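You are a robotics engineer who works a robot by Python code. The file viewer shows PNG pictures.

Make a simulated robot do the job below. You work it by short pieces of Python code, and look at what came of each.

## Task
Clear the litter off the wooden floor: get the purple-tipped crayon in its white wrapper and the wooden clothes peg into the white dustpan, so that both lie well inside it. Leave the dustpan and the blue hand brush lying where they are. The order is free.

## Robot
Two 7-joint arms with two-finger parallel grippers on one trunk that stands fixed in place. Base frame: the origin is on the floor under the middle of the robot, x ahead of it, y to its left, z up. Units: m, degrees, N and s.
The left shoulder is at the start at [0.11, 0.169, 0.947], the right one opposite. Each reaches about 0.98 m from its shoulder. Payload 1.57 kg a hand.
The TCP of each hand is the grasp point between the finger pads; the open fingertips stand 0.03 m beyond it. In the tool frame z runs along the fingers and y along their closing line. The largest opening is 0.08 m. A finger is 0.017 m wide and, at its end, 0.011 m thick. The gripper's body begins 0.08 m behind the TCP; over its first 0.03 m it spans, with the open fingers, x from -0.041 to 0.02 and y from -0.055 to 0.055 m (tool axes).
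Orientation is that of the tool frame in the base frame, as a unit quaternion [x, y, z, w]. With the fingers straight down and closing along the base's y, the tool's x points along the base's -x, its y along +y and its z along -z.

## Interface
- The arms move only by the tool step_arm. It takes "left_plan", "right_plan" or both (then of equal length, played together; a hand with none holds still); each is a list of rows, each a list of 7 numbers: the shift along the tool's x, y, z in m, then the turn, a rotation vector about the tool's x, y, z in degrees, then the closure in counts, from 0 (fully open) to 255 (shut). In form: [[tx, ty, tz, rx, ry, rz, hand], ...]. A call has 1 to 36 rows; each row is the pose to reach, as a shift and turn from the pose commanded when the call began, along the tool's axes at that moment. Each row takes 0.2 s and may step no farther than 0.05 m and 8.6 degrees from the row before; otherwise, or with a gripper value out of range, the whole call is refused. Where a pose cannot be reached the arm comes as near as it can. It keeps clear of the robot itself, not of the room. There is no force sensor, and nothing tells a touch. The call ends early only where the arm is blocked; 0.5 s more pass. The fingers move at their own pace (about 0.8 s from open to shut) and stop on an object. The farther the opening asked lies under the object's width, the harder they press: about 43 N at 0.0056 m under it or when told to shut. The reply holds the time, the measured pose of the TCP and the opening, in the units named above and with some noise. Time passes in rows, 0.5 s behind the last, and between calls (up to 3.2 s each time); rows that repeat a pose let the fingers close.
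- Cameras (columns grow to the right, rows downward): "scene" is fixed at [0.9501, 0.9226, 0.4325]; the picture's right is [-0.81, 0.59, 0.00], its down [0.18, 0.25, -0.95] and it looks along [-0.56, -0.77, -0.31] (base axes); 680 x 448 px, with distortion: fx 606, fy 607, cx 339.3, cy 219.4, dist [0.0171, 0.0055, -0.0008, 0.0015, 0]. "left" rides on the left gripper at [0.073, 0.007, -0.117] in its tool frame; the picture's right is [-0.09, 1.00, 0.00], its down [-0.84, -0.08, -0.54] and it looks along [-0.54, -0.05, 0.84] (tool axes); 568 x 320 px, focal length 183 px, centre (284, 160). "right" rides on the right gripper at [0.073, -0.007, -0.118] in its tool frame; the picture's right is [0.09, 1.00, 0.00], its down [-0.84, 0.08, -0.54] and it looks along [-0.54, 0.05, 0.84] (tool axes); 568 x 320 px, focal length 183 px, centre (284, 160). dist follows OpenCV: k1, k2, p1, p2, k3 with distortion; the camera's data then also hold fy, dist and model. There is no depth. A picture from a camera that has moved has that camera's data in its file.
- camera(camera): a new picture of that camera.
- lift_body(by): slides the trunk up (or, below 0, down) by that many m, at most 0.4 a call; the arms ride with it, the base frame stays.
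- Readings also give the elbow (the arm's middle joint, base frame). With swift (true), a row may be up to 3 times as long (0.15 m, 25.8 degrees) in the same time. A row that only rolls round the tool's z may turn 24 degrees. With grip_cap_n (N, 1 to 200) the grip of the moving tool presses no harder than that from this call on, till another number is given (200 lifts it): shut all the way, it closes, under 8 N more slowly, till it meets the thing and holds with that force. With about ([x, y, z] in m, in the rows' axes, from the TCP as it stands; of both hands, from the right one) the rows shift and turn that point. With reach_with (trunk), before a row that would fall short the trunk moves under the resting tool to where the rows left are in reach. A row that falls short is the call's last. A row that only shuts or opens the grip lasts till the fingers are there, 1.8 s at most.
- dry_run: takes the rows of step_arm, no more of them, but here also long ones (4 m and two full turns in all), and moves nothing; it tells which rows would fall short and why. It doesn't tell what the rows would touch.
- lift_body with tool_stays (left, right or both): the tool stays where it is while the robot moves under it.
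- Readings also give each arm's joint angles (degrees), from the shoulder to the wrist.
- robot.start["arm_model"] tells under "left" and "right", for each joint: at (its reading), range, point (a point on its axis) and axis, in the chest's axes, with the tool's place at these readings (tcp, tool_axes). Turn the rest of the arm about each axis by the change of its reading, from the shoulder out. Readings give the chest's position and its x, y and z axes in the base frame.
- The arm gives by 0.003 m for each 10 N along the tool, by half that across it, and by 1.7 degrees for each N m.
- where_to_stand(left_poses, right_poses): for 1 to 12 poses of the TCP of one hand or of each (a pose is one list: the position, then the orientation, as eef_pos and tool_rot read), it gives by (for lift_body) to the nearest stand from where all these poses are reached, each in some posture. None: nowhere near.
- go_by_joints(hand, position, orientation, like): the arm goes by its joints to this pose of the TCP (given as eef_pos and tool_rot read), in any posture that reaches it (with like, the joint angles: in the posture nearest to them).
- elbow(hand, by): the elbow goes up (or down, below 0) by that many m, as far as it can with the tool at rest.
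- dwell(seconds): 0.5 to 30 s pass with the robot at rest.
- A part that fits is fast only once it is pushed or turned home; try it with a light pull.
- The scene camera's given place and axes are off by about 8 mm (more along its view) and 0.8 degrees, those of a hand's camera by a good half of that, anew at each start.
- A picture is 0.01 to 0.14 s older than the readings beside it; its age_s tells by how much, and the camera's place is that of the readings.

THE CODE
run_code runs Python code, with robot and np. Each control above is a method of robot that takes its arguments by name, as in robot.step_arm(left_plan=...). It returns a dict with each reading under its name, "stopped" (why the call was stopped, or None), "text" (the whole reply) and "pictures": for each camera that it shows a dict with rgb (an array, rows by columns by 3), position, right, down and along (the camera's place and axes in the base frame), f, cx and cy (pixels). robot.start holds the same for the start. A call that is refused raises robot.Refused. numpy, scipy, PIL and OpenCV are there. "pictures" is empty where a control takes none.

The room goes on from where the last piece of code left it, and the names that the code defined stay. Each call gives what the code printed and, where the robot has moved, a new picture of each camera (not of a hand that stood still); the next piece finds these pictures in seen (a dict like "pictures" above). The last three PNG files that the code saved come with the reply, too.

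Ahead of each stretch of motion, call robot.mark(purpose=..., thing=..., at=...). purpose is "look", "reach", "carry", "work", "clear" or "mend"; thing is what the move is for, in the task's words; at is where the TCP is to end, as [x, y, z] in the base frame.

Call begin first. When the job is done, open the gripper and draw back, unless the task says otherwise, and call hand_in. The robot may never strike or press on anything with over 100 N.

Request:
begin()

```text
The code runs in /workdir/runs/start0.
t: 0.0
left_eef_pos: [0.4799, 0.3087, 0.3071]
left_tool_rot: [0.0, 1.0, 0.0, -0.001]
left_gripper_width: 0.0801
left_joint angles: [9.8, 4.6, 15.8, 25.7, 34.0, -38.1, -2.5]
left_elbow: [0.2868, 0.3005, 0.538]
right_eef_pos: [0.6123, -0.065, 0.3704]
right_tool_rot: [0.0, 1.0, 0.0, 0.0]
right_gripper_width: 0.08
right_joint angles: [-9.4, 13.8, -2.2, 18.7, -3.7, -38.8, 10.6]
right_elbow: [0.4197, -0.1018, 0.5922]
trunk travel left (down, up): [-0.261, 0.629]
chest position: [0.002, 0.0002, 0.8623]
chest axes: [[1.0, 0.0004, -0.0026], [-0.0004, 1.0, -0.0006], [0.0026, 0.0006, 1.0]]
at 0 s; pictures: scene, right, left
```

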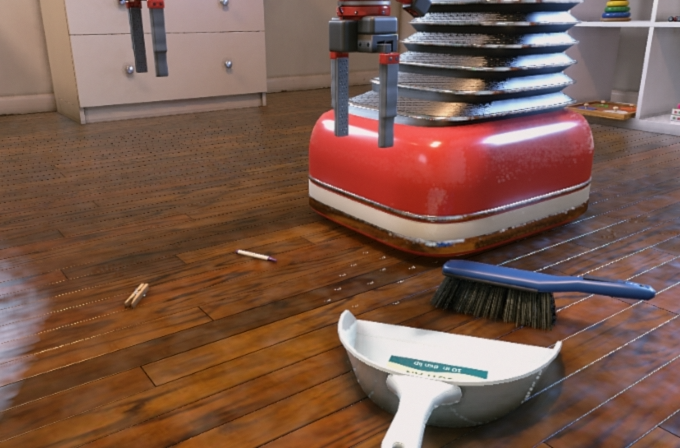

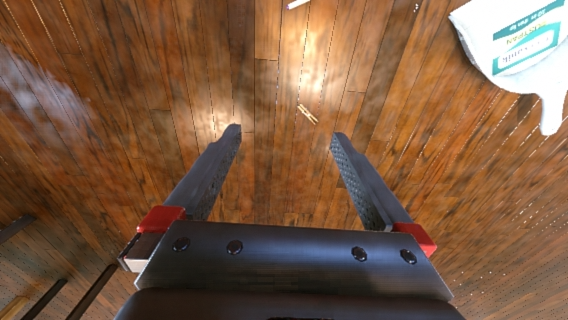

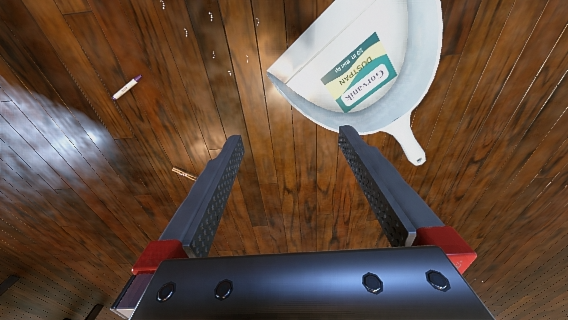

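```python
from PIL import Image
import cv2
s=robot.start
print(s.keys())
for k,v in s['pictures'].items():
    print(k,{a:(b if a!='rgb' else b.shape) for a,b in v.items()})
print(s['text'])
print(s['arm_model'])
P=s['pictures']
def crop(p,box,name,z=6):
    im=Image.fromarray(p['rgb']).crop(box); im=im.resize((im.width*z,im.height*z),Image.BICUBIC); im.save(name)
crop(P['scene'],(100,230,300,330),'a.png',6)
crop(P['left'],(90,50,250,200),'b.png',6)
crop(P['right'],(260,0,380,140),'c.png',7)
```

```text
dict_keys(['stopped', 'text', 't', 'left_eef_pos', 'left_tool_rot', 'left_gripper_width', 'left_joint angles', 'left_elbow', 'right_eef_pos', 'right_tool_rot', 'right_gripper_width', 'right_joint angles', 'right_elbow', 'trunk travel left (down, up)', 'chest position', 'chest axes', 'pictures', 'arm_model'])
scene {'position': array([0.9501, 0.9226, 0.4325]), 'right': array([-0.8066,  0.5911,  0.    ]), 'down': array([ 0.1834,  0.2502, -0.9507]), 'along': array([-0.562 , -0.7668, -0.3102]), 'f': 606.0, 'cx': 339.3, 'cy': 219.4, 'fy': 607.0, 'dist': array([ 0.0171,  0.0055, -0.0008,  0.0015,  0.    ]), 'model': 'radial', 'age_s': 0.026, 'rgb': (448, 680, 3)}
right {'position': array([ 0.5399, -0.072 ,  0.4883]), 'right': array([-9.350e-02,  9.956e-01, -6.000e-04]), 'down': array([0.8371, 0.0789, 0.5413]), 'along': array([ 0.539 ,  0.05  , -0.8408]), 'f': 183.1, 'cx': 284.0, 'cy': 160.0, 'age_s': 0.033, 'rgb': (320, 568, 3)}
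left {'position': array([0.407 , 0.3156, 0.4231]), 'right': array([ 9.170e-02,  9.958e-01, -4.000e-04]), 'down': array([ 0.8374, -0.077 ,  0.5412]), 'along': array([ 0.5388, -0.0501, -0.8409]), 'f': 183.1, 'cx': 284.0, 'cy': 160.0, 'age_s': 0.038, 'rgb': (320, 568, 3)}
t: 0.0
left_eef_pos: [0.4799, 0.3087, 0.3071]
left_tool_rot: [0.0, 1.0, 0.0, -0.001]
left_gripper_width: 0.0801
left_joint angles: [9.8, 4.6, 15.8, 25.7, 34.0, -38.1, -2.5]
left_elbow: [0.2868, 0.3005, 0.538]
right_eef_pos: [0.6123, -0.065, 0.3704]
right_tool_rot: [0.0, 1.0, 0.0, 0.0]
right_gripper_width: 0.08
right_joint angles: [-9.4, 13.8, -2.2, 18.7, -3.7, -38.8, 10.6]
right_elbow: [0.4197, -0.1018, 0.5922]
trunk travel left (down, up): [-0.261, 0.629]
chest position: [0.002, 0.0002, 0.8623]
chest axes: [[1.0, 0.0004, -0.0026], [-0.0004, 1.0, -0.0006], [0.0026, 0.0006, 1.0]]
{'left': {'at': [9.83, 4.57, 15.79, 25.69, 33.98, -38.13, -2.5], 'range': [[-141.0, 141.0], [-24.0, 37.0], [-36.0, 36.0], [-17.0, 37.0], [-164.0, 164.0], [-39.0, 39.0], [-172.0, 172.0]], 'point': [[0.1076, 0.1688, 0.0859], [0.1216, 0.1713, -0.1133], [0.1456, 0.1913, -0.223], [0.2839, 0.2994, -0.3237], [0.3362, 0.3017, -0.2997], [0.4774, 0.308, -0.3356], [0.4776, 0.308, -0.3956]], 'axis': [[-0.0026, -0.0006, 1.0], [0.512, -2.956, -0.0005], [1.9132, 0.3313, 0.4794], [1.0761, -3.2719, -2.0339], [-0.9083, -0.0399, -0.4164], [0.1323, -2.9971, -0.0014], [-0.0037, -0.0006, 1.0]], 'slides': [False, False, False, False, False, False, False], 'tcp': [0.4782, 0.3081, -0.5506], 'tool_axes': [[-1.0, -0.0005, -0.0037], [-0.0005, 1.0, 0.0006], [0.0037, 0.0006, -1.0]]}, 'right': {'at': [-9.36, 13.84, -2.23, 18.74, -3.74, -38.8, 10.64], 'range': [[-141.0, 141.0], [-24.0, 37.0], [-36.0, 36.0], [-17.0, 37.0], [-164.0, 164.0], [-39.0, 39.0], [-172.0,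 172.0]], 'point': [[0.1076, -0.17, 0.0857], [0.1481, -0.1632, -0.1061], [0.2232, -0.1486, -0.192], [0.4197, -0.1012, -0.266], [0.4703, -0.0917, -0.2401], [0.6092, -0.0655, -0.2725], [0.6094, -0.0655, -0.3325]], 'axis': [[0.0026, 0.0006, -1.0], [0.4878, -2.9601, -0.0006], [-1.4739, -0.2426, -1.3299], [0.8529, -3.901, -0.2336], [0.8783, 0.1652, 0.4487], [0.5546, -2.9483, -0.0004], [0.0044, 0.001, -1.0]], 'slides': [False, False, False, False, False, False, False], 'tcp': [0.6101, -0.0653, -0.4875], 'tool_axes': [[-1.0, -0.0003, -0.0044], [-0.0003, 1.0, 0.001], [0.0044, 0.001, -1.0]]}}
at 0 s; pictures: a.png, b.png, c.png
```

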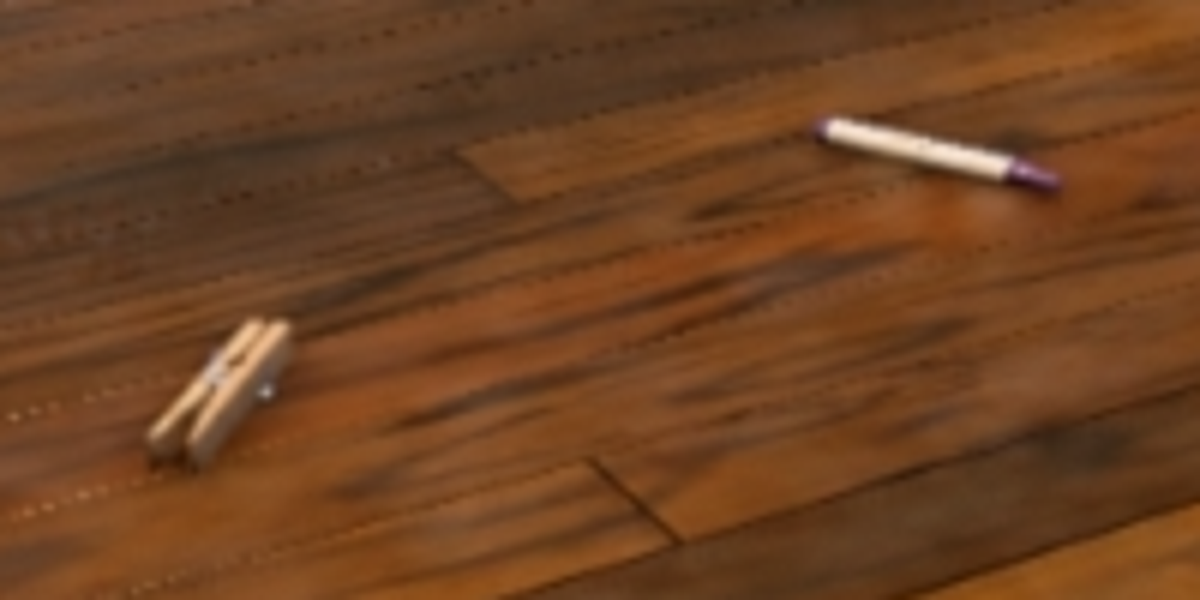

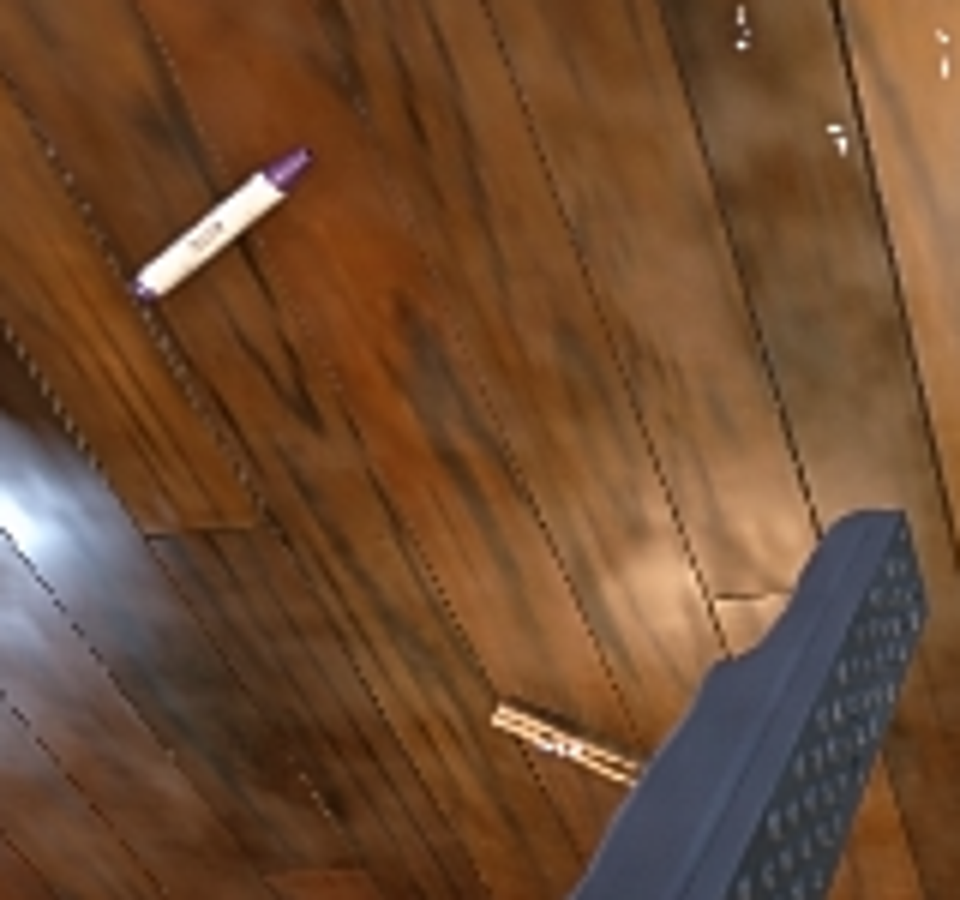

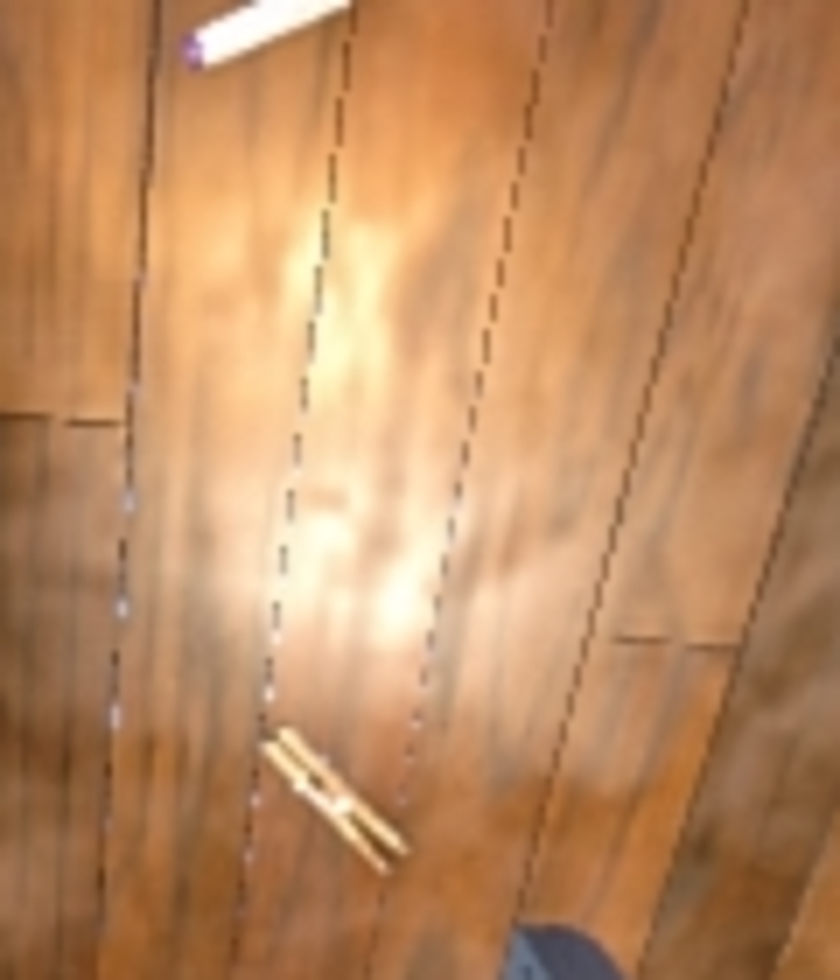

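```python
from scipy.spatial.transform import Rotation as Rot
def ray(p,u,v):
    if 'dist' in p:
        K=np.array([[p['f'],0,p['cx']],[0,p['fy'],p['cy']],[0,0,1]])
        x,y=cv2.undistortPoints(np.array([[[u,v]]],float),K,np.array(p['dist']))[0,0]
    else:
        x,y=(u-p['cx'])/p['f'],(v-p['cy'])/p['f']
    d=x*np.array(p['right'])+y*np.array(p['down'])+np.array(p['along'])
    return np.array(p['position']),d/np.linalg.norm(d)
def onz(p,u,v,z=0):
    o,d=ray(p,u,v); return o+d*(z-o[2])/d[2]
def tri(*obs):
    A=np.zeros((3,3));b=np.zeros(3)
    for p,u,v in obs:
        o,d=ray(p,u,v);M=np.eye(3)-np.outer(d,d);A+=M;b+=M@o
    return np.linalg.solve(A,b)
def proj(p,X):
    d=np.array(X)-p['position']; z=d@p['along']
    return np.array([p['cx']+p['f']*(d@p['right'])/z,p['cy']+p['f']*(d@p['down'])/z])
np.set_printoptions(precision=4,suppress=True)
S,L,R=P['scene'],P['left'],P['right']
print('crayon back',onz(S,100+815/6,230+127/6,.005),onz(L,90+140/6,50+293/6,.005),onz(R,260+188/7,53/7,.005))
print('crayon tip',onz(S,100+1062/6,230+184/6,.005),onz(L,90+308/6,50+155/6,.005))
print('peg jaw',onz(S,100+270/6,230+325/6,.009),onz(L,90+497/6,50+714/6,.009),onz(R,260+273/7,738/7,.009))
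print('peg tail',onz(S,100+172/6,230+445/6,.009),onz(R,260+398/7,862/7,.009))
crop(S,(320,240,680,448),'a.png',3)
crop(L,(250,0,470,180),'b.png',5)
crop(R,(430,0,568,150),'c.png',6)
```

```text
crayon back [ 0.4577 -0.0924  0.005 ] [ 0.4781 -0.0744  0.005 ] [ 0.4803 -0.0721  0.005 ]
crayon tip [ 0.418  -0.0018  0.005 ] [0.4386 0.0122 0.005 ]
peg jaw [ 0.658  -0.0338  0.009 ] [ 0.6737 -0.0194  0.009 ] [ 0.6747 -0.0203  0.009 ]
peg tail [0.7051 0.0265 0.009 ] [0.7184 0.0354 0.009 ]
at 0 s; pictures: a.png, b.png, c.png
```

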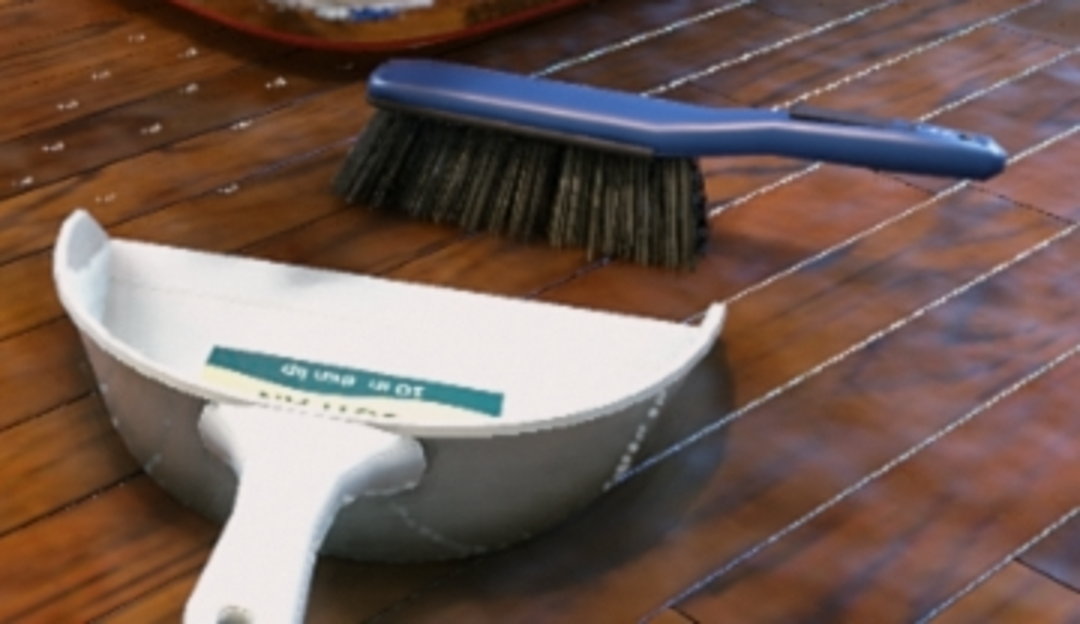

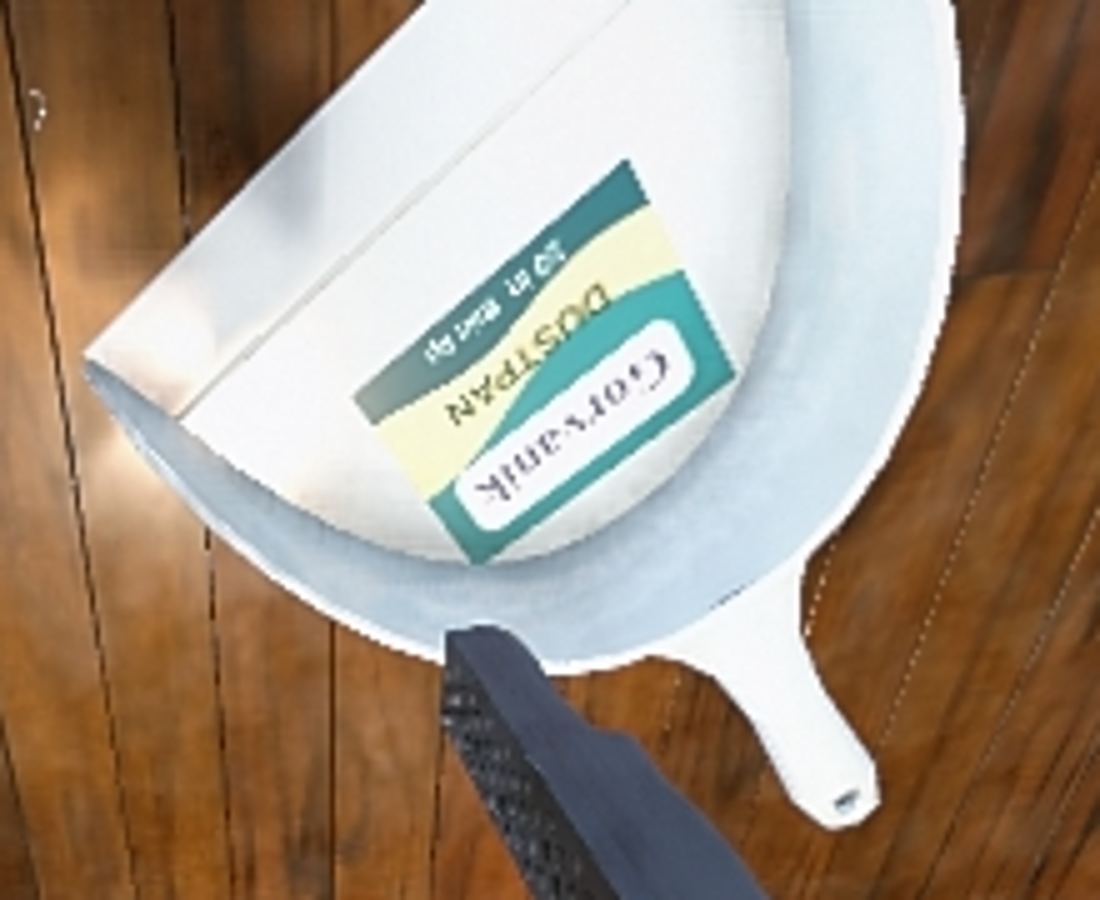

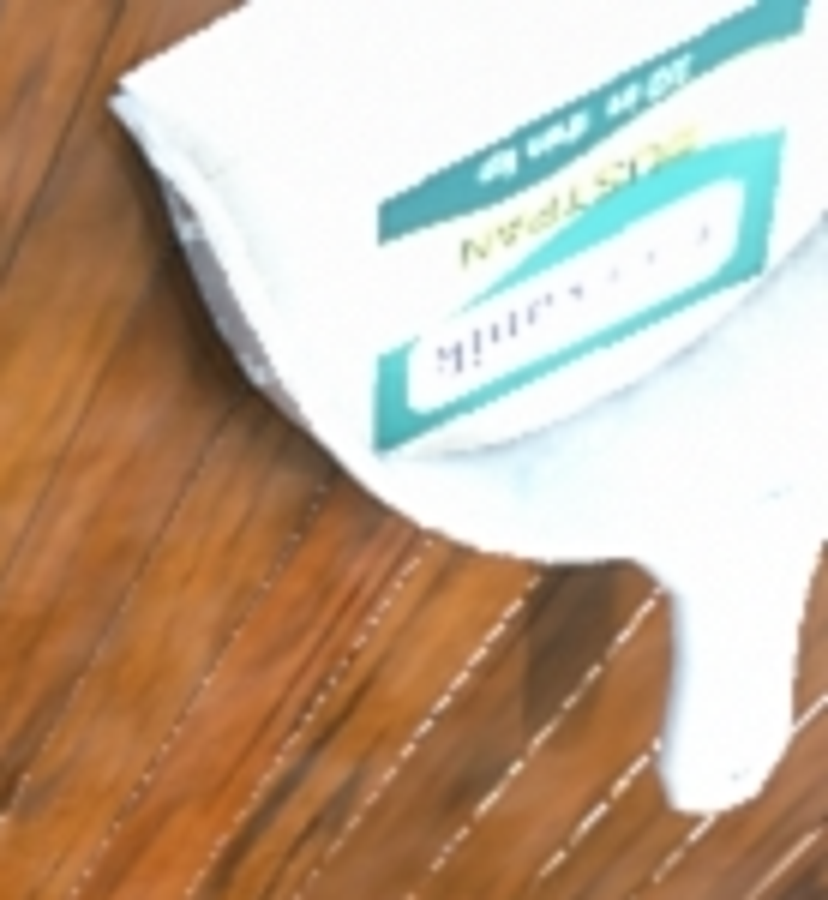

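```python
l=lambda x,y:(L,250+x/5,y/5)
r=lambda x,y:(R,430+x/6,y/6)
sc=lambda x,y:(S,320+x/3,240+y/3)
print('label c1',tri(l(353,395),r(378,205)),tri(l(353,395),sc(213,346)),onz(*l(353,395),.003))
print('label c2',tri(l(627,158),sc(503,393)),onz(*l(627,158),.003))
print('label c3',tri(l(736,378),r(762,272)),onz(*l(736,378),.003))
print('label c4',tri(l(476,566),r(377,452)),onz(*l(476,566),.003))
print('lip corner',tri(l(85,355),r(118,85)),onz(*l(85,355),.002))
print('lip',onz(*l(425,0),.002), onz(*sc(700,322),.002),onz(*sc(108,240),.002))
print('crease',onz(*l(178,417),.004),onz(*l(630,0),.004))
print('hole',tri(l(847,800),sc(232,617)),tri(l(847,800),r(742,775)))
for q in [(300,510),(400,555),(500,566),(600,540),(700,440),(770,300),(790,150),(785,0)]:
    print('floor edge',onz(*l(*q),.003))
for q in [(200,515),(330,615),(560,672),(750,610),(900,430),(960,200),(950,0)]:
    print('rim',onz(*l(*q),.06))
print('brush',onz(*sc(340,195),0),onz(*sc(700,265),0),onz(*sc(1000,160),.06))
```

```text
label c1 [ 0.4814  0.3883 -0.0053] [0.4762 0.3874 0.0103] [0.4796 0.3868 0.003 ]
label c2 [0.4033 0.4883 0.0097] [0.4061 0.488  0.003 ]
label c3 [ 0.4886  0.552  -0.0071] [0.4877 0.5471 0.003 ]
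label c4 [ 0.5611  0.4471 -0.0042] [0.5595 0.4453 0.003 ]
lip corner [ 0.4561  0.2747 -0.0091] [0.454  0.2755 0.002 ]
lip [0.3533 0.41   0.002 ] [0.2688 0.4951 0.002 ] [0.4404 0.27   0.002 ]
crease [0.4813 0.312  0.004 ] [0.3602 0.4807 0.004 ]
hole [0.6509 0.5953 0.0823] [0.6572 0.5993 0.0734]
floor edge [0.5259 0.3636 0.003 ]
floor edge [0.5509 0.4096 0.003 ]
floor edge [0.5605 0.4565 0.003 ]
floor edge [0.5523 0.5012 0.003 ]
floor edge [0.5117 0.5375 0.003 ]
floor edge [0.4593 0.5538 0.003 ]
floor edge [0.4092 0.5484 0.003 ]
floor edge [0.365  0.5349 0.003 ]
rim [0.5081 0.3179 0.06  ]
rim [0.5543 0.3689 0.06  ]
rim [0.5895 0.468  0.06  ]
rim [0.5681 0.5429 0.06  ]
rim [0.5007 0.5811 0.06  ]
rim [0.428  0.5766 0.06  ]
rim [0.3753 0.5548 0.06  ]
brush [0.3063 0.2995 0.    ] [0.2182 0.4597 0.    ] [0.1142 0.544  0.06  ]
at 0 s; pictures: none, as the robot has not moved
```

```python
R0=Rot.from_quat([0,1,0,0])
def Q(yaw): return (Rot.from_euler('z',yaw,degrees=True)*R0)
def pose(x,y,z,yaw): return [x,y,z]+list(Q(yaw).as_quat())
cr=[pose(.46,-.032,.032,-64.7),pose(.46,-.032,.15,-64.7)]
pg=[pose(.696,.007,.032,51.5),pose(.696,.007,.15,51.5)]
pan=[pose(.50,.44,.036,37),pose(.465,.485,.036,37),pose(.48,.46,.16,37)]
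for n,kw in dict(Lcr=dict(left_poses=cr),Lpg=dict(left_poses=pg),Lpan=dict(left_poses=pan),Lall=dict(left_poses=cr+pg+pan),
   Rcr=dict(right_poses=cr),Rpg=dict(right_poses=pg),Rpan=dict(right_poses=pan),Rall=dict(right_poses=cr+pg+pan)).items():
    try: print(n,robot.where_to_stand(**kw)['text'])
    except Exception as e: print(n,e)
```

```text
Lcr by: -0.1
Lpg by: None
Lpan by: -0.2
Lall by: None
Rcr by: -0.2
Rpg by: None
Rpan by: None
Rall by: None
at 0 s; pictures: scene
```

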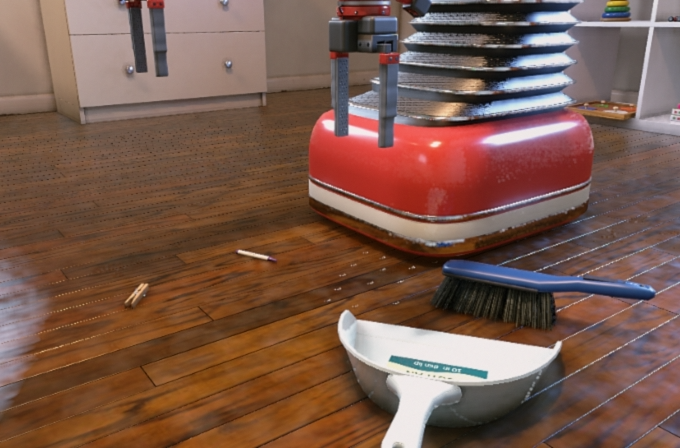

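```python
from scipy.optimize import least_squares
AM=s['arm_model']
C0=np.array(s['chest position']); CA=np.array(s['chest axes']).T
def fk(h,q,dz=0,allp=False):
    m=AM[h]; Rm=np.eye(3); t=np.zeros(3); pts=[]
    for i in range(7):
        a=np.array(m['axis'][i]);p=np.array(m['point'][i])
        pts.append(Rm@p+t)
        Ri=Rot.from_rotvec(a*np.radians(q[i]-m['at'][i])).as_matrix()
        t=t+Rm@(p-Ri@p); Rm=Rm@Ri
    pos=CA@(Rm@np.array(m['tcp'])+t)+C0+[0,0,dz]
    Rt=CA@Rm@np.array(m['tool_axes']).T
    if allp: return pos,Rt,[CA@x+C0+[0,0,dz] for x in pts]
    return pos,Rt
def ik(h,pos,Rt,dz,q0=None):
    m=AM[h]; lo,hi=np.array(m['range']).T
    q0=np.clip(np.array(m['at'] if q0 is None else q0),lo+1e-3,hi-1e-3)
    def f(q):
        p,Rr=fk(h,q,dz)
        return np.r_[(p-pos)*1000,np.degrees(Rot.from_matrix(Rt.as_matrix()@Rr.T).as_rotvec())*3,(q-q0)*0.002]
    o=least_squares(f,q0,bounds=(lo,hi)); return o.x,np.linalg.norm(o.fun[:3]),np.linalg.norm(o.fun[3:6])/3
print(fk('left',AM['left']['at']))
def QL(yaw,lean):
    # lean: finger direction leans toward the horizontal direction opposite to tool x (away from camera)
    return Q(yaw)*Rot.from_euler('y',-lean,degrees=True)
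print(QL(0,20).as_matrix()[:,2])
for h in ['left','right']:
  for lean in [0,10,15,20,25,30,40]:
    Rt=QL(51.5,lean); tip=np.array([.696,.007,.004]); p=tip-Rt.as_matrix()[:,2]*.03
    q,e,er=ik(h,p,Rt,-.255); print(h,lean,q.round(0),round(e,1),round(er,1))
```

```text
(array([0.4786, 0.3082, 0.3103]), array([[-1.    , -0.0009,  0.0011],
       [-0.0009,  1.    ,  0.    ],
       [-0.0011,  0.    , -1.    ]]))
[ 0.342   0.     -0.9397]
left 0 [-22.  13.   4.  13.   4. -23.  69.] 81.5 22.2
left 10 [-26.  12.   3.  13.  -3. -22.  73.] 77.0 20.3
left 15 [-28.  12.   3.  13.  -7. -22.  76.] 75.5 19.6
left 20 [-30.  12.   3.  13. -11. -22.  78.] 74.7 19.3
left 25 [-32.  12.   3.  13. -16. -22.  81.] 74.6 19.3
left 30 [-35.  11.   3.  13. -20. -21.  83.] 75.1 19.5
left 40 [-39.  11.   3.  13. -28. -21.  89.] 78.1 20.7
right 0 [-16.  15.  -0.  12.  -1. -25. -35.] 57.4 17.1
right 10 [-13.  14.  -0.  12.   5. -23. -38.] 45.4 12.5
right 15 [-12.  14.  -0.  12.   8. -22. -40.] 40.0 10.5
right 20 [-10.  14.  -0.  12.  12. -21. -43.] 35.2 8.8
right 25 [ -8.  13.  -0.  12.  16. -21. -46.] 31.0 7.4
right 30 [ -6.  13.   0.  12.  21. -20. -51.] 27.8 6.4
right 40 [ -2.  12.   0.  11.  32. -18. -61.] 25.2 5.6
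at 0 s; pictures: none, as the robot has not moved
```

```python
def QG(yaw,lean,ldir):
    # hand turned by yaw, then leaned so the fingers point toward the horizontal direction ldir
    ax=np.array([np.sin(np.radians(ldir)),-np.cos(np.radians(ldir)),0])
    return Rot.from_rotvec(ax*np.radians(lean))*Q(yaw)
print(QG(0,20,0).as_matrix()[:,2])
def wts(h,tip,Rt):
    p=np.array(tip)-Rt.as_matrix()[:,2]*.03
    return robot.where_to_stand(**{h+'_poses':[list(p)+list(Rt.as_quat())]})['text'].split('\n')[0]
import time
t0=time.time()
tip=[.696,.007,.006]
for h,dirs in [('left',[-15,10,30,51.5]),('right',[17,35,51.5])]:
    for ld in dirs:
        print(h,ld,[(lean,wts(h,tip,QG(51.5,lean,ld))) for lean in [10,20,30,40,50]],round(time.time()-t0))
```

```text
[ 0.342   0.     -0.9397]
left -15 [(10, 'by: None'), (20, 'by: None'), (30, 'by: -0.2'), (40, 'by: -0.2'), (50, 'by: -0.2')] 0
left 10 [(10, 'by: None'), (20, 'by: None'), (30, 'by: None'), (40, 'by: None'), (50, 'by: None')] 1
left 30 [(10, 'by: None'), (20, 'by: None'), (30, 'by: None'), (40, 'by: None'), (50, 'by: None')] 1
left 51.5 [(10, 'by: None'), (20, 'by: None'), (30, 'by: None'), (40, 'by: None'), (50, 'by: None')] 1
right 17 [(10, 'by: None'), (20, 'by: None'), (30, 'by: -0.2'), (40, 'by: -0.2'), (50, 'by: -0.2')] 2
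right 35 [(10, 'by: None'), (20, 'by: None'), (30, 'by: -0.2'), (40, 'by: -0.2'), (50, 'by: -0.2')] 2
right 51.5 [(10, 'by: None'), (20, 'by: None'), (30, 'by: None'), (40, 'by: None'), (50, 'by: None')] 2
at 0 s; pictures: scene
```

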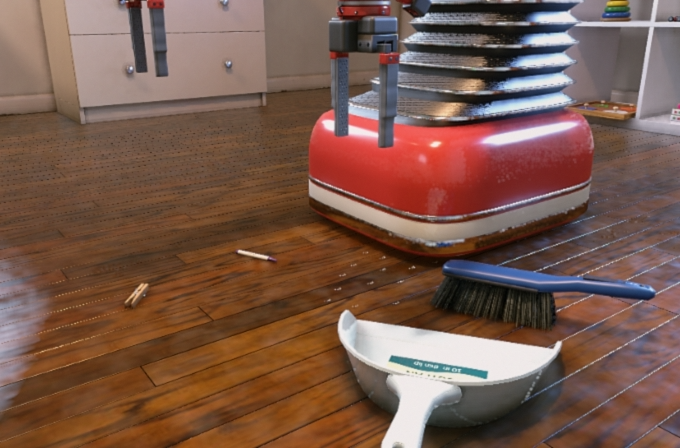

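```python
def row(p0,R0_,p,Rt,g):
    return list(R0_.inv().apply(np.array(p)-p0))+list(np.degrees((R0_.inv()*Rt).as_rotvec()))+[g]
cur={h:(np.array(s[h+'_eef_pos']),Rot.from_quat(s[h+'_tool_rot'])) for h in ['left','right']}
def dry(h,tip,Rt,dz=0):
    p=np.array(tip)-Rt.as_matrix()[:,2]*.03-[0,0,dz]
    return robot.dry_run(**{h+'_plan':[row(*cur[h],p,Rt,0)]})['text']
for h,ld,lean in [('right',51.5,0),('right',51.5,20),('right',51.5,30),('right',51.5,40),('left',51.5,30),('left',-15,20),('left',-15,10)]:
    print(h,ld,lean,dry(h,tip,QG(51.5,lean,ld),-.255)); print()
for h,ld,lean in [('right',35,30),('right',17,30),('left',-15,30),('right',17,20)]:
    Rt=QG(51.5,lean,ld); p=np.array(tip)-Rt.as_matrix()[:,2]*.03
    print(h,ld,lean,ik(h,p,Rt,-.2))
```

```text
right 51.5 0 right hand would fall short: row 1 (row 1: the arm can't take that pose from this posture; short by 0.057 m and 21.0 degrees; the last pose is in reach with the trunk moved by -0.2 m; with reach_with the robot looks for a place from which the rows are in reach)

right 51.5 20 every row is in reach

right 51.5 30 every row is in reach

right 51.5 40 every row is in reach

left 51.5 30 left hand would fall short: row 1 (row 1: the arm would meet the other arm; short by 0.103 m and 16.0 degrees; no clear posture reaches the last pose from here; with reach_with the robot looks for a place from which the rows are in reach)

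left -15 20 left hand would fall short: row 1 (row 1: the arm would meet the other arm; short by 0.007 m and 1.0 degrees; the last pose is in reach with the trunk moved by -0.05 m; with reach_with the robot looks for a place from which the rows are in reach)

left -15 10 left hand would fall short: row 1 (row 1: the arm can't take that pose from this posture; short by 0.012 m and 2.0 degrees; the last pose is in reach with the trunk moved by -0.05 m; with reach_with the robot looks for a place from which the rows are in reach)

right 35 30 (array([-10.5707,  11.0142,  -0.3017,  11.7222,  11.485 , -15.661 ,
       -44.7978]), np.float64(44.92857714989122), np.float64(6.399237762565566))
right 17 30 (array([-15.7783,  10.9652,  -0.3936,  11.7483,  -0.2165, -14.997 ,
       -35.3587]), np.float64(41.48727847776322), np.float64(4.891489653379314))
left -15 30 (array([-23.021 ,   9.0219,   3.4467,  13.2425,   2.6607, -14.2386,
        72.1217]), np.float64(72.42181546106082), np.float64(7.6661924647079465))
right 17 20 (array([-15.8396,  11.8223,  -0.4003,  11.7481,  -0.3691, -17.802 ,
       -35.1848]), np.float64(51.637920620412885), np.float64(9.045364849683795))
at 0 s; pictures: scene
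```

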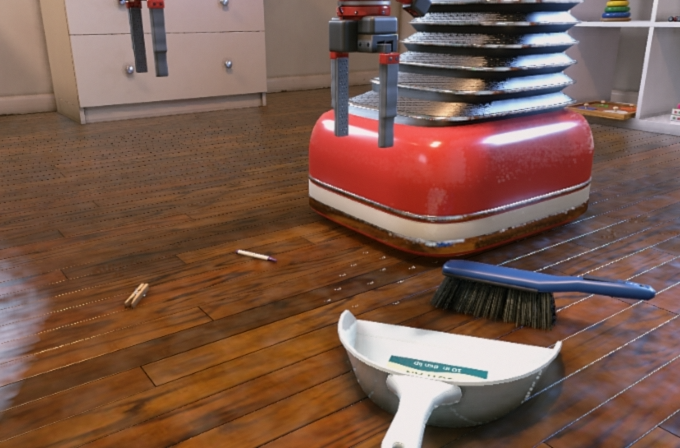

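```python
for tp in [(.48,.43,.012),(.47,.41,.012),(.49,.39,.012),(.48,.43,.03)]:
    print(tp,[(lean,wts('right',tp,QG(58,lean,58))) for lean in [30,40,50,60,70]])
# emulate trunk heights between the tool's steps
for extra in [0,.02,.04,.06]:
    t_=np.array(tip)+[0,0,extra]
    print('R peg',extra,[(lean,wts('right',t_,QG(51.5,lean,51.5))) for lean in [10,15,20,25,30,35,40,50]])
for extra in [0,.02,.04,.06]:
    t_=np.array(tip)+[0,0,extra]
    print('L peg',extra,[(lean,wts('left',t_,QG(51.5,lean,51.5))) for lean in [10,20,30,40,50]])
for extra in [0,.02,.04,.06]:
    t_=np.array(tip)+[0,0,extra]
    print('L peg endwise',extra,[(lean,wts('left',t_,QG(-38.5,lean,-38.5))) for lean in [10,20,25,30,40]])
```

```text
(0.48, 0.43, 0.012) [(30, 'by: None'), (40, 'by: None'), (50, 'by: None'), (60, 'by: None'), (70, 'by: None')]
(0.47, 0.41, 0.012) [(30, 'by: None'), (40, 'by: None'), (50, 'by: None'), (60, 'by: None'), (70, 'by: None')]
(0.49, 0.39, 0.012) [(30, 'by: None'), (40, 'by: None'), (50, 'by: None'), (60, 'by: None'), (70, 'by: None')]
(0.48, 0.43, 0.03) [(30, 'by: None'), (40, 'by: None'), (50, 'by: None'), (60, 'by: None'), (70, 'by: None')]
R peg 0 [(10, 'by: None'), (15, 'by: None'), (20, 'by: None'), (25, 'by: None'), (30, 'by: None'), (35, 'by: None'), (40, 'by: None'), (50, 'by: None')]
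R peg 0.02 [(10, 'by: None'), (15, 'by: None'), (20, 'by: None'), (25, 'by: None'), (30, 'by: -0.2'), (35, 'by: -0.2'), (40, 'by: -0.2'), (50, 'by: None')]
R peg 0.04 [(10, 'by: None'), (15, 'by: None'), (20, 'by: None'), (25, 'by: -0.2'), (30, 'by: -0.2'), (35, 'by: -0.2'), (40, 'by: -0.2'), (50, 'by: -0.2')]
R peg 0.06 [(10, 'by: None'), (15, 'by: None'), (20, 'by: -0.2'), (25, 'by: -0.2'), (30, 'by: -0.2'), (35, 'by: -0.2'), (40, 'by: -0.2'), (50, 'by: -0.2')]
L peg 0 [(10, 'by: None'), (20, 'by: None'), (30, 'by: None'), (40, 'by: None'), (50, 'by: None')]
L peg 0.02 [(10, 'by: None'), (20, 'by: None'), (30, 'by: None'), (40, 'by: None'), (50, 'by: None')]
L peg 0.04 [(10, 'by: None'), (20, 'by: None'), (30, 'by: None'), (40, 'by: None'), (50, 'by: None')]
L peg 0.06 [(10, 'by: None'), (20, 'by: None'), (30, 'by: None'), (40, 'by: None'), (50, 'by: None')]
L peg endwise 0 [(10, 'by: None'), (20, 'by: None'), (25, 'by: -0.2'), (30, 'by: -0.2'), (40, 'by: -0.2')]
L peg endwise 0.02 [(10, 'by: None'), (20, 'by: -0.2'), (25, 'by: -0.2'), (30, 'by: -0.2'), (40, 'by: -0.2')]
L peg endwise 0.04 [(10, 'by: None'), (20, 'by: -0.2'), (25, 'by: -0.2'), (30, 'by: -0.2'), (40, 'by: -0.2')]
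L peg endwise 0.06 [(10, 'by: None'), (20, 'by: -0.2'), (25, 'by: -0.2'), (30, 'by: -0.2'), (40, 'by: -0.2')]
at 0 s; pictures: scene
```

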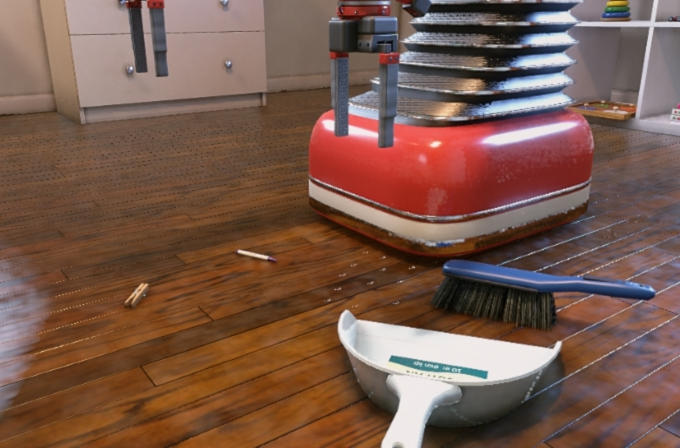

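```python
SH={'left':np.array([.1096,.169,0]),'right':np.array([.1096,-.1698,0])}
def free(h,tip,Rt):
    d=np.array(tip)-SH[h]; a=np.degrees(np.arctan2(d[1],d[0])); b=35 if h=='left' else -20
    Z=Rot.from_euler('z',b-a,degrees=True)
    return SH[h]+Z.apply(d),Z*Rt
import re
def dr(h,tip,Rt,dz):
    t=dry(h,*free(h,tip,Rt),dz)
    if 'every' in t: return 'ok'
    m=re.search(r'short by ([\d.]+) m and ([\d.]+)',t); return (m.group(1)+'/'+m.group(2)+('*' if 'meet' in t else '')) if m else t
def ws(h,tip,Rt,extra):
    t,Rr=free(h,tip,Rt); return wts(h,t+[0,0,extra],Rr)[4:]
for name,h,tp,yaw,ld,leans in [('Rpeg','right',tip,51.5,51.5,[10,15,20,25,30,40]),('Lpeg','left',tip,51.5,51.5,[10,20,30,40]),
     ('Lpeg radial','left',tip,51.5,-15,[0,5,10,15,20]),('Lpeg 25','left',tip,51.5,25,[10,15,20,25,30,40]),
     ('Rpan','right',(.48,.43,.012),58,58,[30,40,50,60,70]),('Rpan2','right',(.48,.40,.012),57,57,[30,40,50,60,70])]:
    print(name,[(l_,dr(h,tp,QG(yaw,l_,ld),-.26),ws(h,tp,QG(yaw,l_,ld),.06)) for l_ in leans])
```

```text
Rpeg [(10, '0.035/2.0', 'None'), (15, '0.007/0.0', 'None'), (20, 'ok', '-0.2'), (25, 'ok', '-0.2'), (30, 'ok', '-0.2'), (40, 'ok', '-0.2')]
Lpeg [(10, '0.035/15.0', 'None'), (20, '0.026/11.0', 'None'), (30, '0.025/10.0', 'None'), (40, '0.028/12.0', 'None')]
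Lpeg radial [(0, '0.055/23.0', 'None'), (5, '0.031/13.0', 'None'), (10, '0.006/2.0', 'None'), (15, 'ok', '-0.2'), (20, 'ok', '-0.2')]
Lpeg 25 [(10, '0.019/8.0', 'None'), (15, '0.003/2.0', 'None'), (20, 'ok', '-0.2'), (25, 'ok', '-0.2'), (30, 'ok', '-0.2'), (40, 'ok', '-0.2')]
Rpan [(30, '0.048/5.0', 'None'), (40, '0.008/1.0', 'None'), (50, 'ok', 'None'), (60, 'ok', 'None'), (70, '0.017/3.0', 'None')]
Rpan2 [(30, 'ok', 'None'), (40, 'ok', '-0.2'), (50, 'ok', '-0.2'), (60, 'ok', '-0.2'), (70, 'ok', 'None')]
at 0 s; pictures: scene
```

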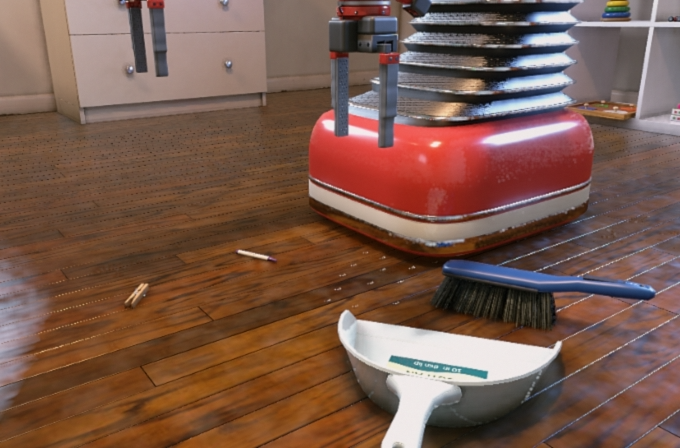

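```python
for name,xy,yaw in [('crayon',(.46,-.032),-64.7),('pan',(.48,.467),37),('mid',(.48,.2),0)]:
    for lean in [0,10,15,20,25]:
        print(name,lean,[(z,dr('left',(*xy,z),QG(yaw,lean,yaw),-.26)) for z in [.002,.04,.07,.10,.13]])
for yaw,ld in [(25,25),(30,30),(35,35),(40,25),(40,30),(45,30)]:
    print('peg',yaw,ld,[(lean,dr('left',(.696,.007,.005),QG(yaw,lean,ld),-.26)) for lean in [15,20,25,30,35]])
for q in [(30,218),(65,282),(115,267),(25,300)]: print(q,onz(R,*q))
print(proj(R,[.53,-.46,0]),proj(R,[.4,-.55,0]),proj(S,[.53,-.46,0]))
print('base',onz(S,440,258),onz(S,310,210),onz(S,588,215))
```

```text
crayon 0 [(0.002, 'ok'), (0.04, 'ok'), (0.07, 'ok'), (0.1, 'ok'), (0.13, 'ok')]
crayon 10 [(0.002, 'ok'), (0.04, 'ok'), (0.07, 'ok'), (0.1, 'ok'), (0.13, 'ok')]
crayon 15 [(0.002, 'ok'), (0.04, 'ok'), (0.07, 'ok'), (0.1, 'ok'), (0.13, 'ok')]
crayon 20 [(0.002, 'ok'), (0.04, 'ok'), (0.07, 'ok'), (0.1, 'ok'), (0.13, 'ok')]
crayon 25 [(0.002, 'ok'), (0.04, 'ok'), (0.07, 'ok'), (0.1, 'ok'), (0.13, 'ok')]
pan 0 [(0.002, 'ok'), (0.04, 'ok'), (0.07, 'ok'), (0.1, 'ok'), (0.13, 'ok')]
pan 10 [(0.002, 'ok'), (0.04, 'ok'), (0.07, 'ok'), (0.1, 'ok'), (0.13, 'ok')]
pan 15 [(0.002, 'ok'), (0.04, 'ok'), (0.07, 'ok'), (0.1, 'ok'), (0.13, 'ok')]
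pan 20 [(0.002, 'ok'), (0.04, 'ok'), (0.07, 'ok'), (0.1, 'ok'), (0.13, 'ok')]
pan 25 [(0.002, 'ok'), (0.04, 'ok'), (0.07, 'ok'), (0.1, 'ok'), (0.13, 'ok')]
mid 0 [(0.002, 'ok'), (0.04, 'ok'), (0.07, 'ok'), (0.1, 'ok'), (0.13, 'ok')]
mid 10 [(0.002, 'ok'), (0.04, 'ok'), (0.07, 'ok'), (0.1, 'ok'), (0.13, 'ok')]
mid 15 [(0.002, 'ok'), (0.04, 'ok'), (0.07, 'ok'), (0.1, 'ok'), (0.13, 'ok')]
mid 20 [(0.002, 'ok'), (0.04, 'ok'), (0.07, 'ok'), (0.1, 'ok'), (0.13, '0.01/2.0')]
mid 25 [(0.002, 'ok'), (0.04, 'ok'), (0.07, 'ok'), (0.1, '0.006/2.0'), (0.13, '0.022/6.0')]
peg 25 25 [(15, '0.005/1.0'), (20, 'ok'), (25, 'ok'), (30, 'ok'), (35, 'ok')]
peg 30 30 [(15, '0.009/3.0'), (20, 'ok'), (25, 'ok'), (30, 'ok'), (35, 'ok')]
peg 35 35 [(15, '0.015/5.0'), (20, '0.005/1.0'), (25, 'ok'), (30, 'ok'), (35, 'ok')]
peg 40 25 [(15, '0.004/1.0'), (20, 'ok'), (25, 'ok'), (30, 'ok'), (35, 'ok')]
peg 40 30 [(15, '0.009/3.0'), (20, 'ok'), (25, 'ok'), (30, 'ok'), (35, 'ok')]
peg 45 30 [(15, '0.009/3.0'), (20, 'ok'), (25, 'ok'), (30, 'ok'), (35, 'ok')]
(30, 218) [ 1.222 -1.026  0.   ]
(65, 282) [ 1.7709 -1.1804  0.    ]
(115, 267) [ 1.5786 -0.8389  0.    ]
(25, 300) [ 2.0427 -1.5596  0.    ]
[101.257   16.1035] [ 11.9158 -86.5644] [136.6262 214.403 ]
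base [0.1517 0.1608 0.    ] [ 0.1804 -0.2473  0.    ] [-0.3222  0.1713  0.    ]
at 0 s; pictures: scene
```

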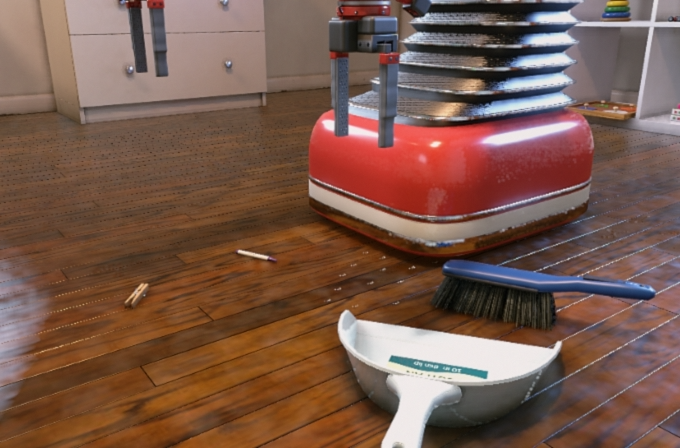

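```python
from scipy.spatial.transform import Slerp
from scipy.interpolate import PchipInterpolator, CubicSpline
cmd={h:(np.array(s[h+'_eef_pos']),Rot.from_quat(s[h+'_tool_rot'])) for h in ['left','right']}
def ease(u): return 0.5-0.5*np.cos(np.pi*np.clip(u,0,1))
def rows_of(h,poses):
    out=[row(*cmd[h],p,Rr,int(round(g))) for p,Rr,g in poses]
    pp,pr=cmd[h]; mx=0;ma=0
    for p,Rr,g in poses:
        mx=max(mx,np.linalg.norm(p-pp)); ma=max(ma,np.degrees((pr.inv()*Rr).magnitude())); pp,pr=p,Rr
    print(h,len(out),'rows, max step',round(mx,4),round(ma,2))
    return [[float(x) for x in r_[:6]]+[r_[6]] for r_ in out]
def line(a,b,n,g0,g1):
    sl=Slerp([0,1],Rot.concatenate([a[1],b[1]]))
    return [(a[0]+(b[0]-a[0])*ease(i/n),sl(ease(i/n)),g0+(g1-g0)*ease(i/n)) for i in range(1,n+1)]
N=14
Lp=line(cmd['left'],(np.array([.459,-.032,.355]),Q(-64.7)),N,0,115)
Rp=[]
for i in range(1,N+1):
    Z=Rot.from_euler('z',-35*ease(i/11),degrees=True)
    Rp.append((SH['right']+Z.apply(cmd['right'][0]-SH['right']),Z*cmd['right'][1],0))
lp,rp=rows_of('left',Lp),rows_of('right',Rp)
print(Rp[-1][0])
print(robot.dry_run(left_plan=lp,right_plan=rp)['text'])
```

```text
left 14 rows, max step 0.0383 7.2
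right 14 rows, max step 0.0446 4.98
[ 0.5815 -0.3723  0.3704]
every row is in reach
at 0 s; pictures: scene
```

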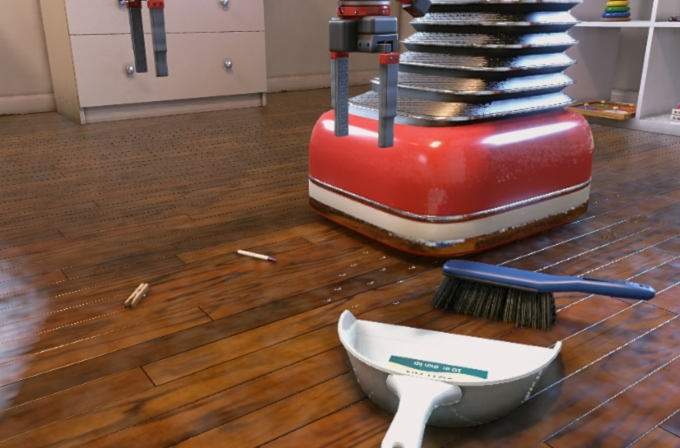

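```python
robot.mark(purpose='reach',thing='purple-tipped crayon',at=[.459,-.032,.10])
r1=robot.step_arm(left_plan=lp,right_plan=rp)
print(r1['text'])
cmd['left']=Lp[-1][:2]; cmd['right']=Rp[-1][:2]
if r1['stopped'] is None and r1['left_eef_pos'][2]>0.34 and r1['right_eef_pos'][2]>0.35:
    by=max(-0.26,r1['trunk travel left (down, up)'][0]+0.001)
    r2=robot.lift_body(by=by)
    print(r2['text'])
```

```text
t: 4.0
left_eef_pos: [0.4582, -0.0324, 0.3563]
left_tool_rot: [0.534, 0.845, 0.002, -0.002]
left_gripper_width: 0.044
left_joint angles: [-48.1, 5.3, 28.0, 25.5, 59.3, -37.5, -6.0]
left_elbow: [0.3569, 0.1329, 0.5941]
right_eef_pos: [0.5808, -0.3724, 0.3706]
right_tool_rot: [0.302, 0.953, 0.001, -0.002]
right_gripper_width: 0.08
right_joint angles: [17.8, 14.0, 5.1, 18.5, 8.6, -38.8, 14.2]
right_elbow: [0.3993, -0.3016, 0.5988]
left joints allow a turn about the tool's z of: [160.0, -180.0]
right joints allow a turn about the tool's z of: [160.0, -190.0]
trunk travel left (down, up): [-0.261, 0.629]
chest position: [0.0016, -0.0015, 0.8601]
chest axes: [[1.0, 0.0, -0.0026], [0.0, 1.0, 0.0007], [0.0026, -0.0007, 1.0]]
t: 7.3
left_eef_pos: [0.4581, -0.0322, 0.146]
left_tool_rot: [0.534, 0.845, 0.001, -0.001]
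left_gripper_width: 0.044
left_joint angles: [-49.2, 5.2, 28.6, 25.2, 60.1, -37.0, -5.9]
left_elbow: [0.356, 0.1357, 0.3882]
left hand out of reach, approached as far as the arm can: row 1 (row 1: the arm would meet the robot's body; short by 0.048 m and 0.0 degrees)
right_eef_pos: [0.5801, -0.3723, 0.1607]
right_tool_rot: [0.302, 0.953, -0.001, 0.0]
right_gripper_width: 0.08
right_joint angles: [17.2, 13.9, 5.6, 18.5, 9.4, -38.6, 14.4]
right_elbow: [0.3993, -0.3034, 0.3861]
trunk travel left (down, up): [-0.049, 0.841]
chest position: [0.0013, -0.0003, 0.6519]
chest axes: [[1.0, 0.0, -0.0026], [0.0, 1.0, 0.0008], [0.0026, -0.0008, 1.0]]
at 7 s; pictures: scene, right, left
```

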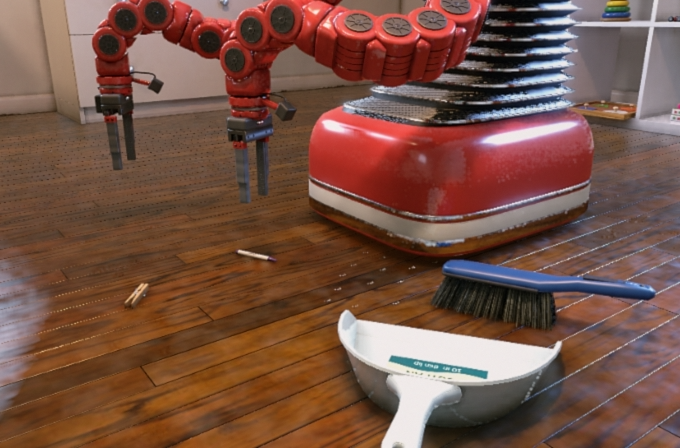

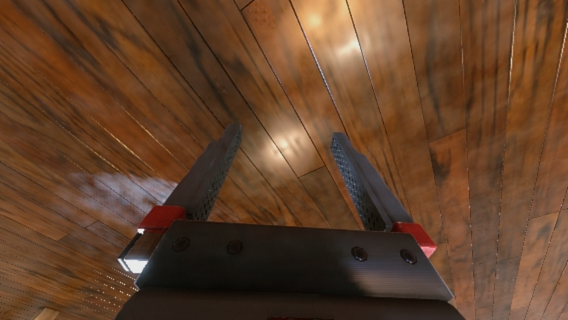

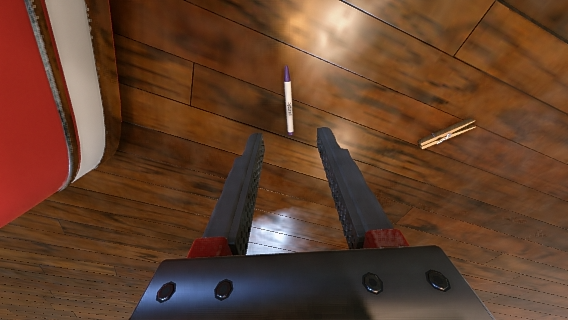

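```python
L1=seen['left']; S1=seen['scene']
print({k:v for k,v in L1.items() if k!='rgb'})
crop(L1,(240,50,340,160),'a.png',9)
crop(L1,(405,105,490,165),'b.png',12)
crop(S1,(200,110,310,280),'c.png',6)
```

```text
{'position': array([0.4317, 0.0375, 0.2632]), 'right': array([0.9391, 0.3439, 0.0002]), 'down': array([ 0.2894, -0.7904,  0.5398]), 'along': array([ 0.1858, -0.5069, -0.8418]), 'f': 183.1, 'cx': 284.0, 'cy': 160.0, 'age_s': 0.052}
at 7 s; pictures: a.png, b.png, c.png
```

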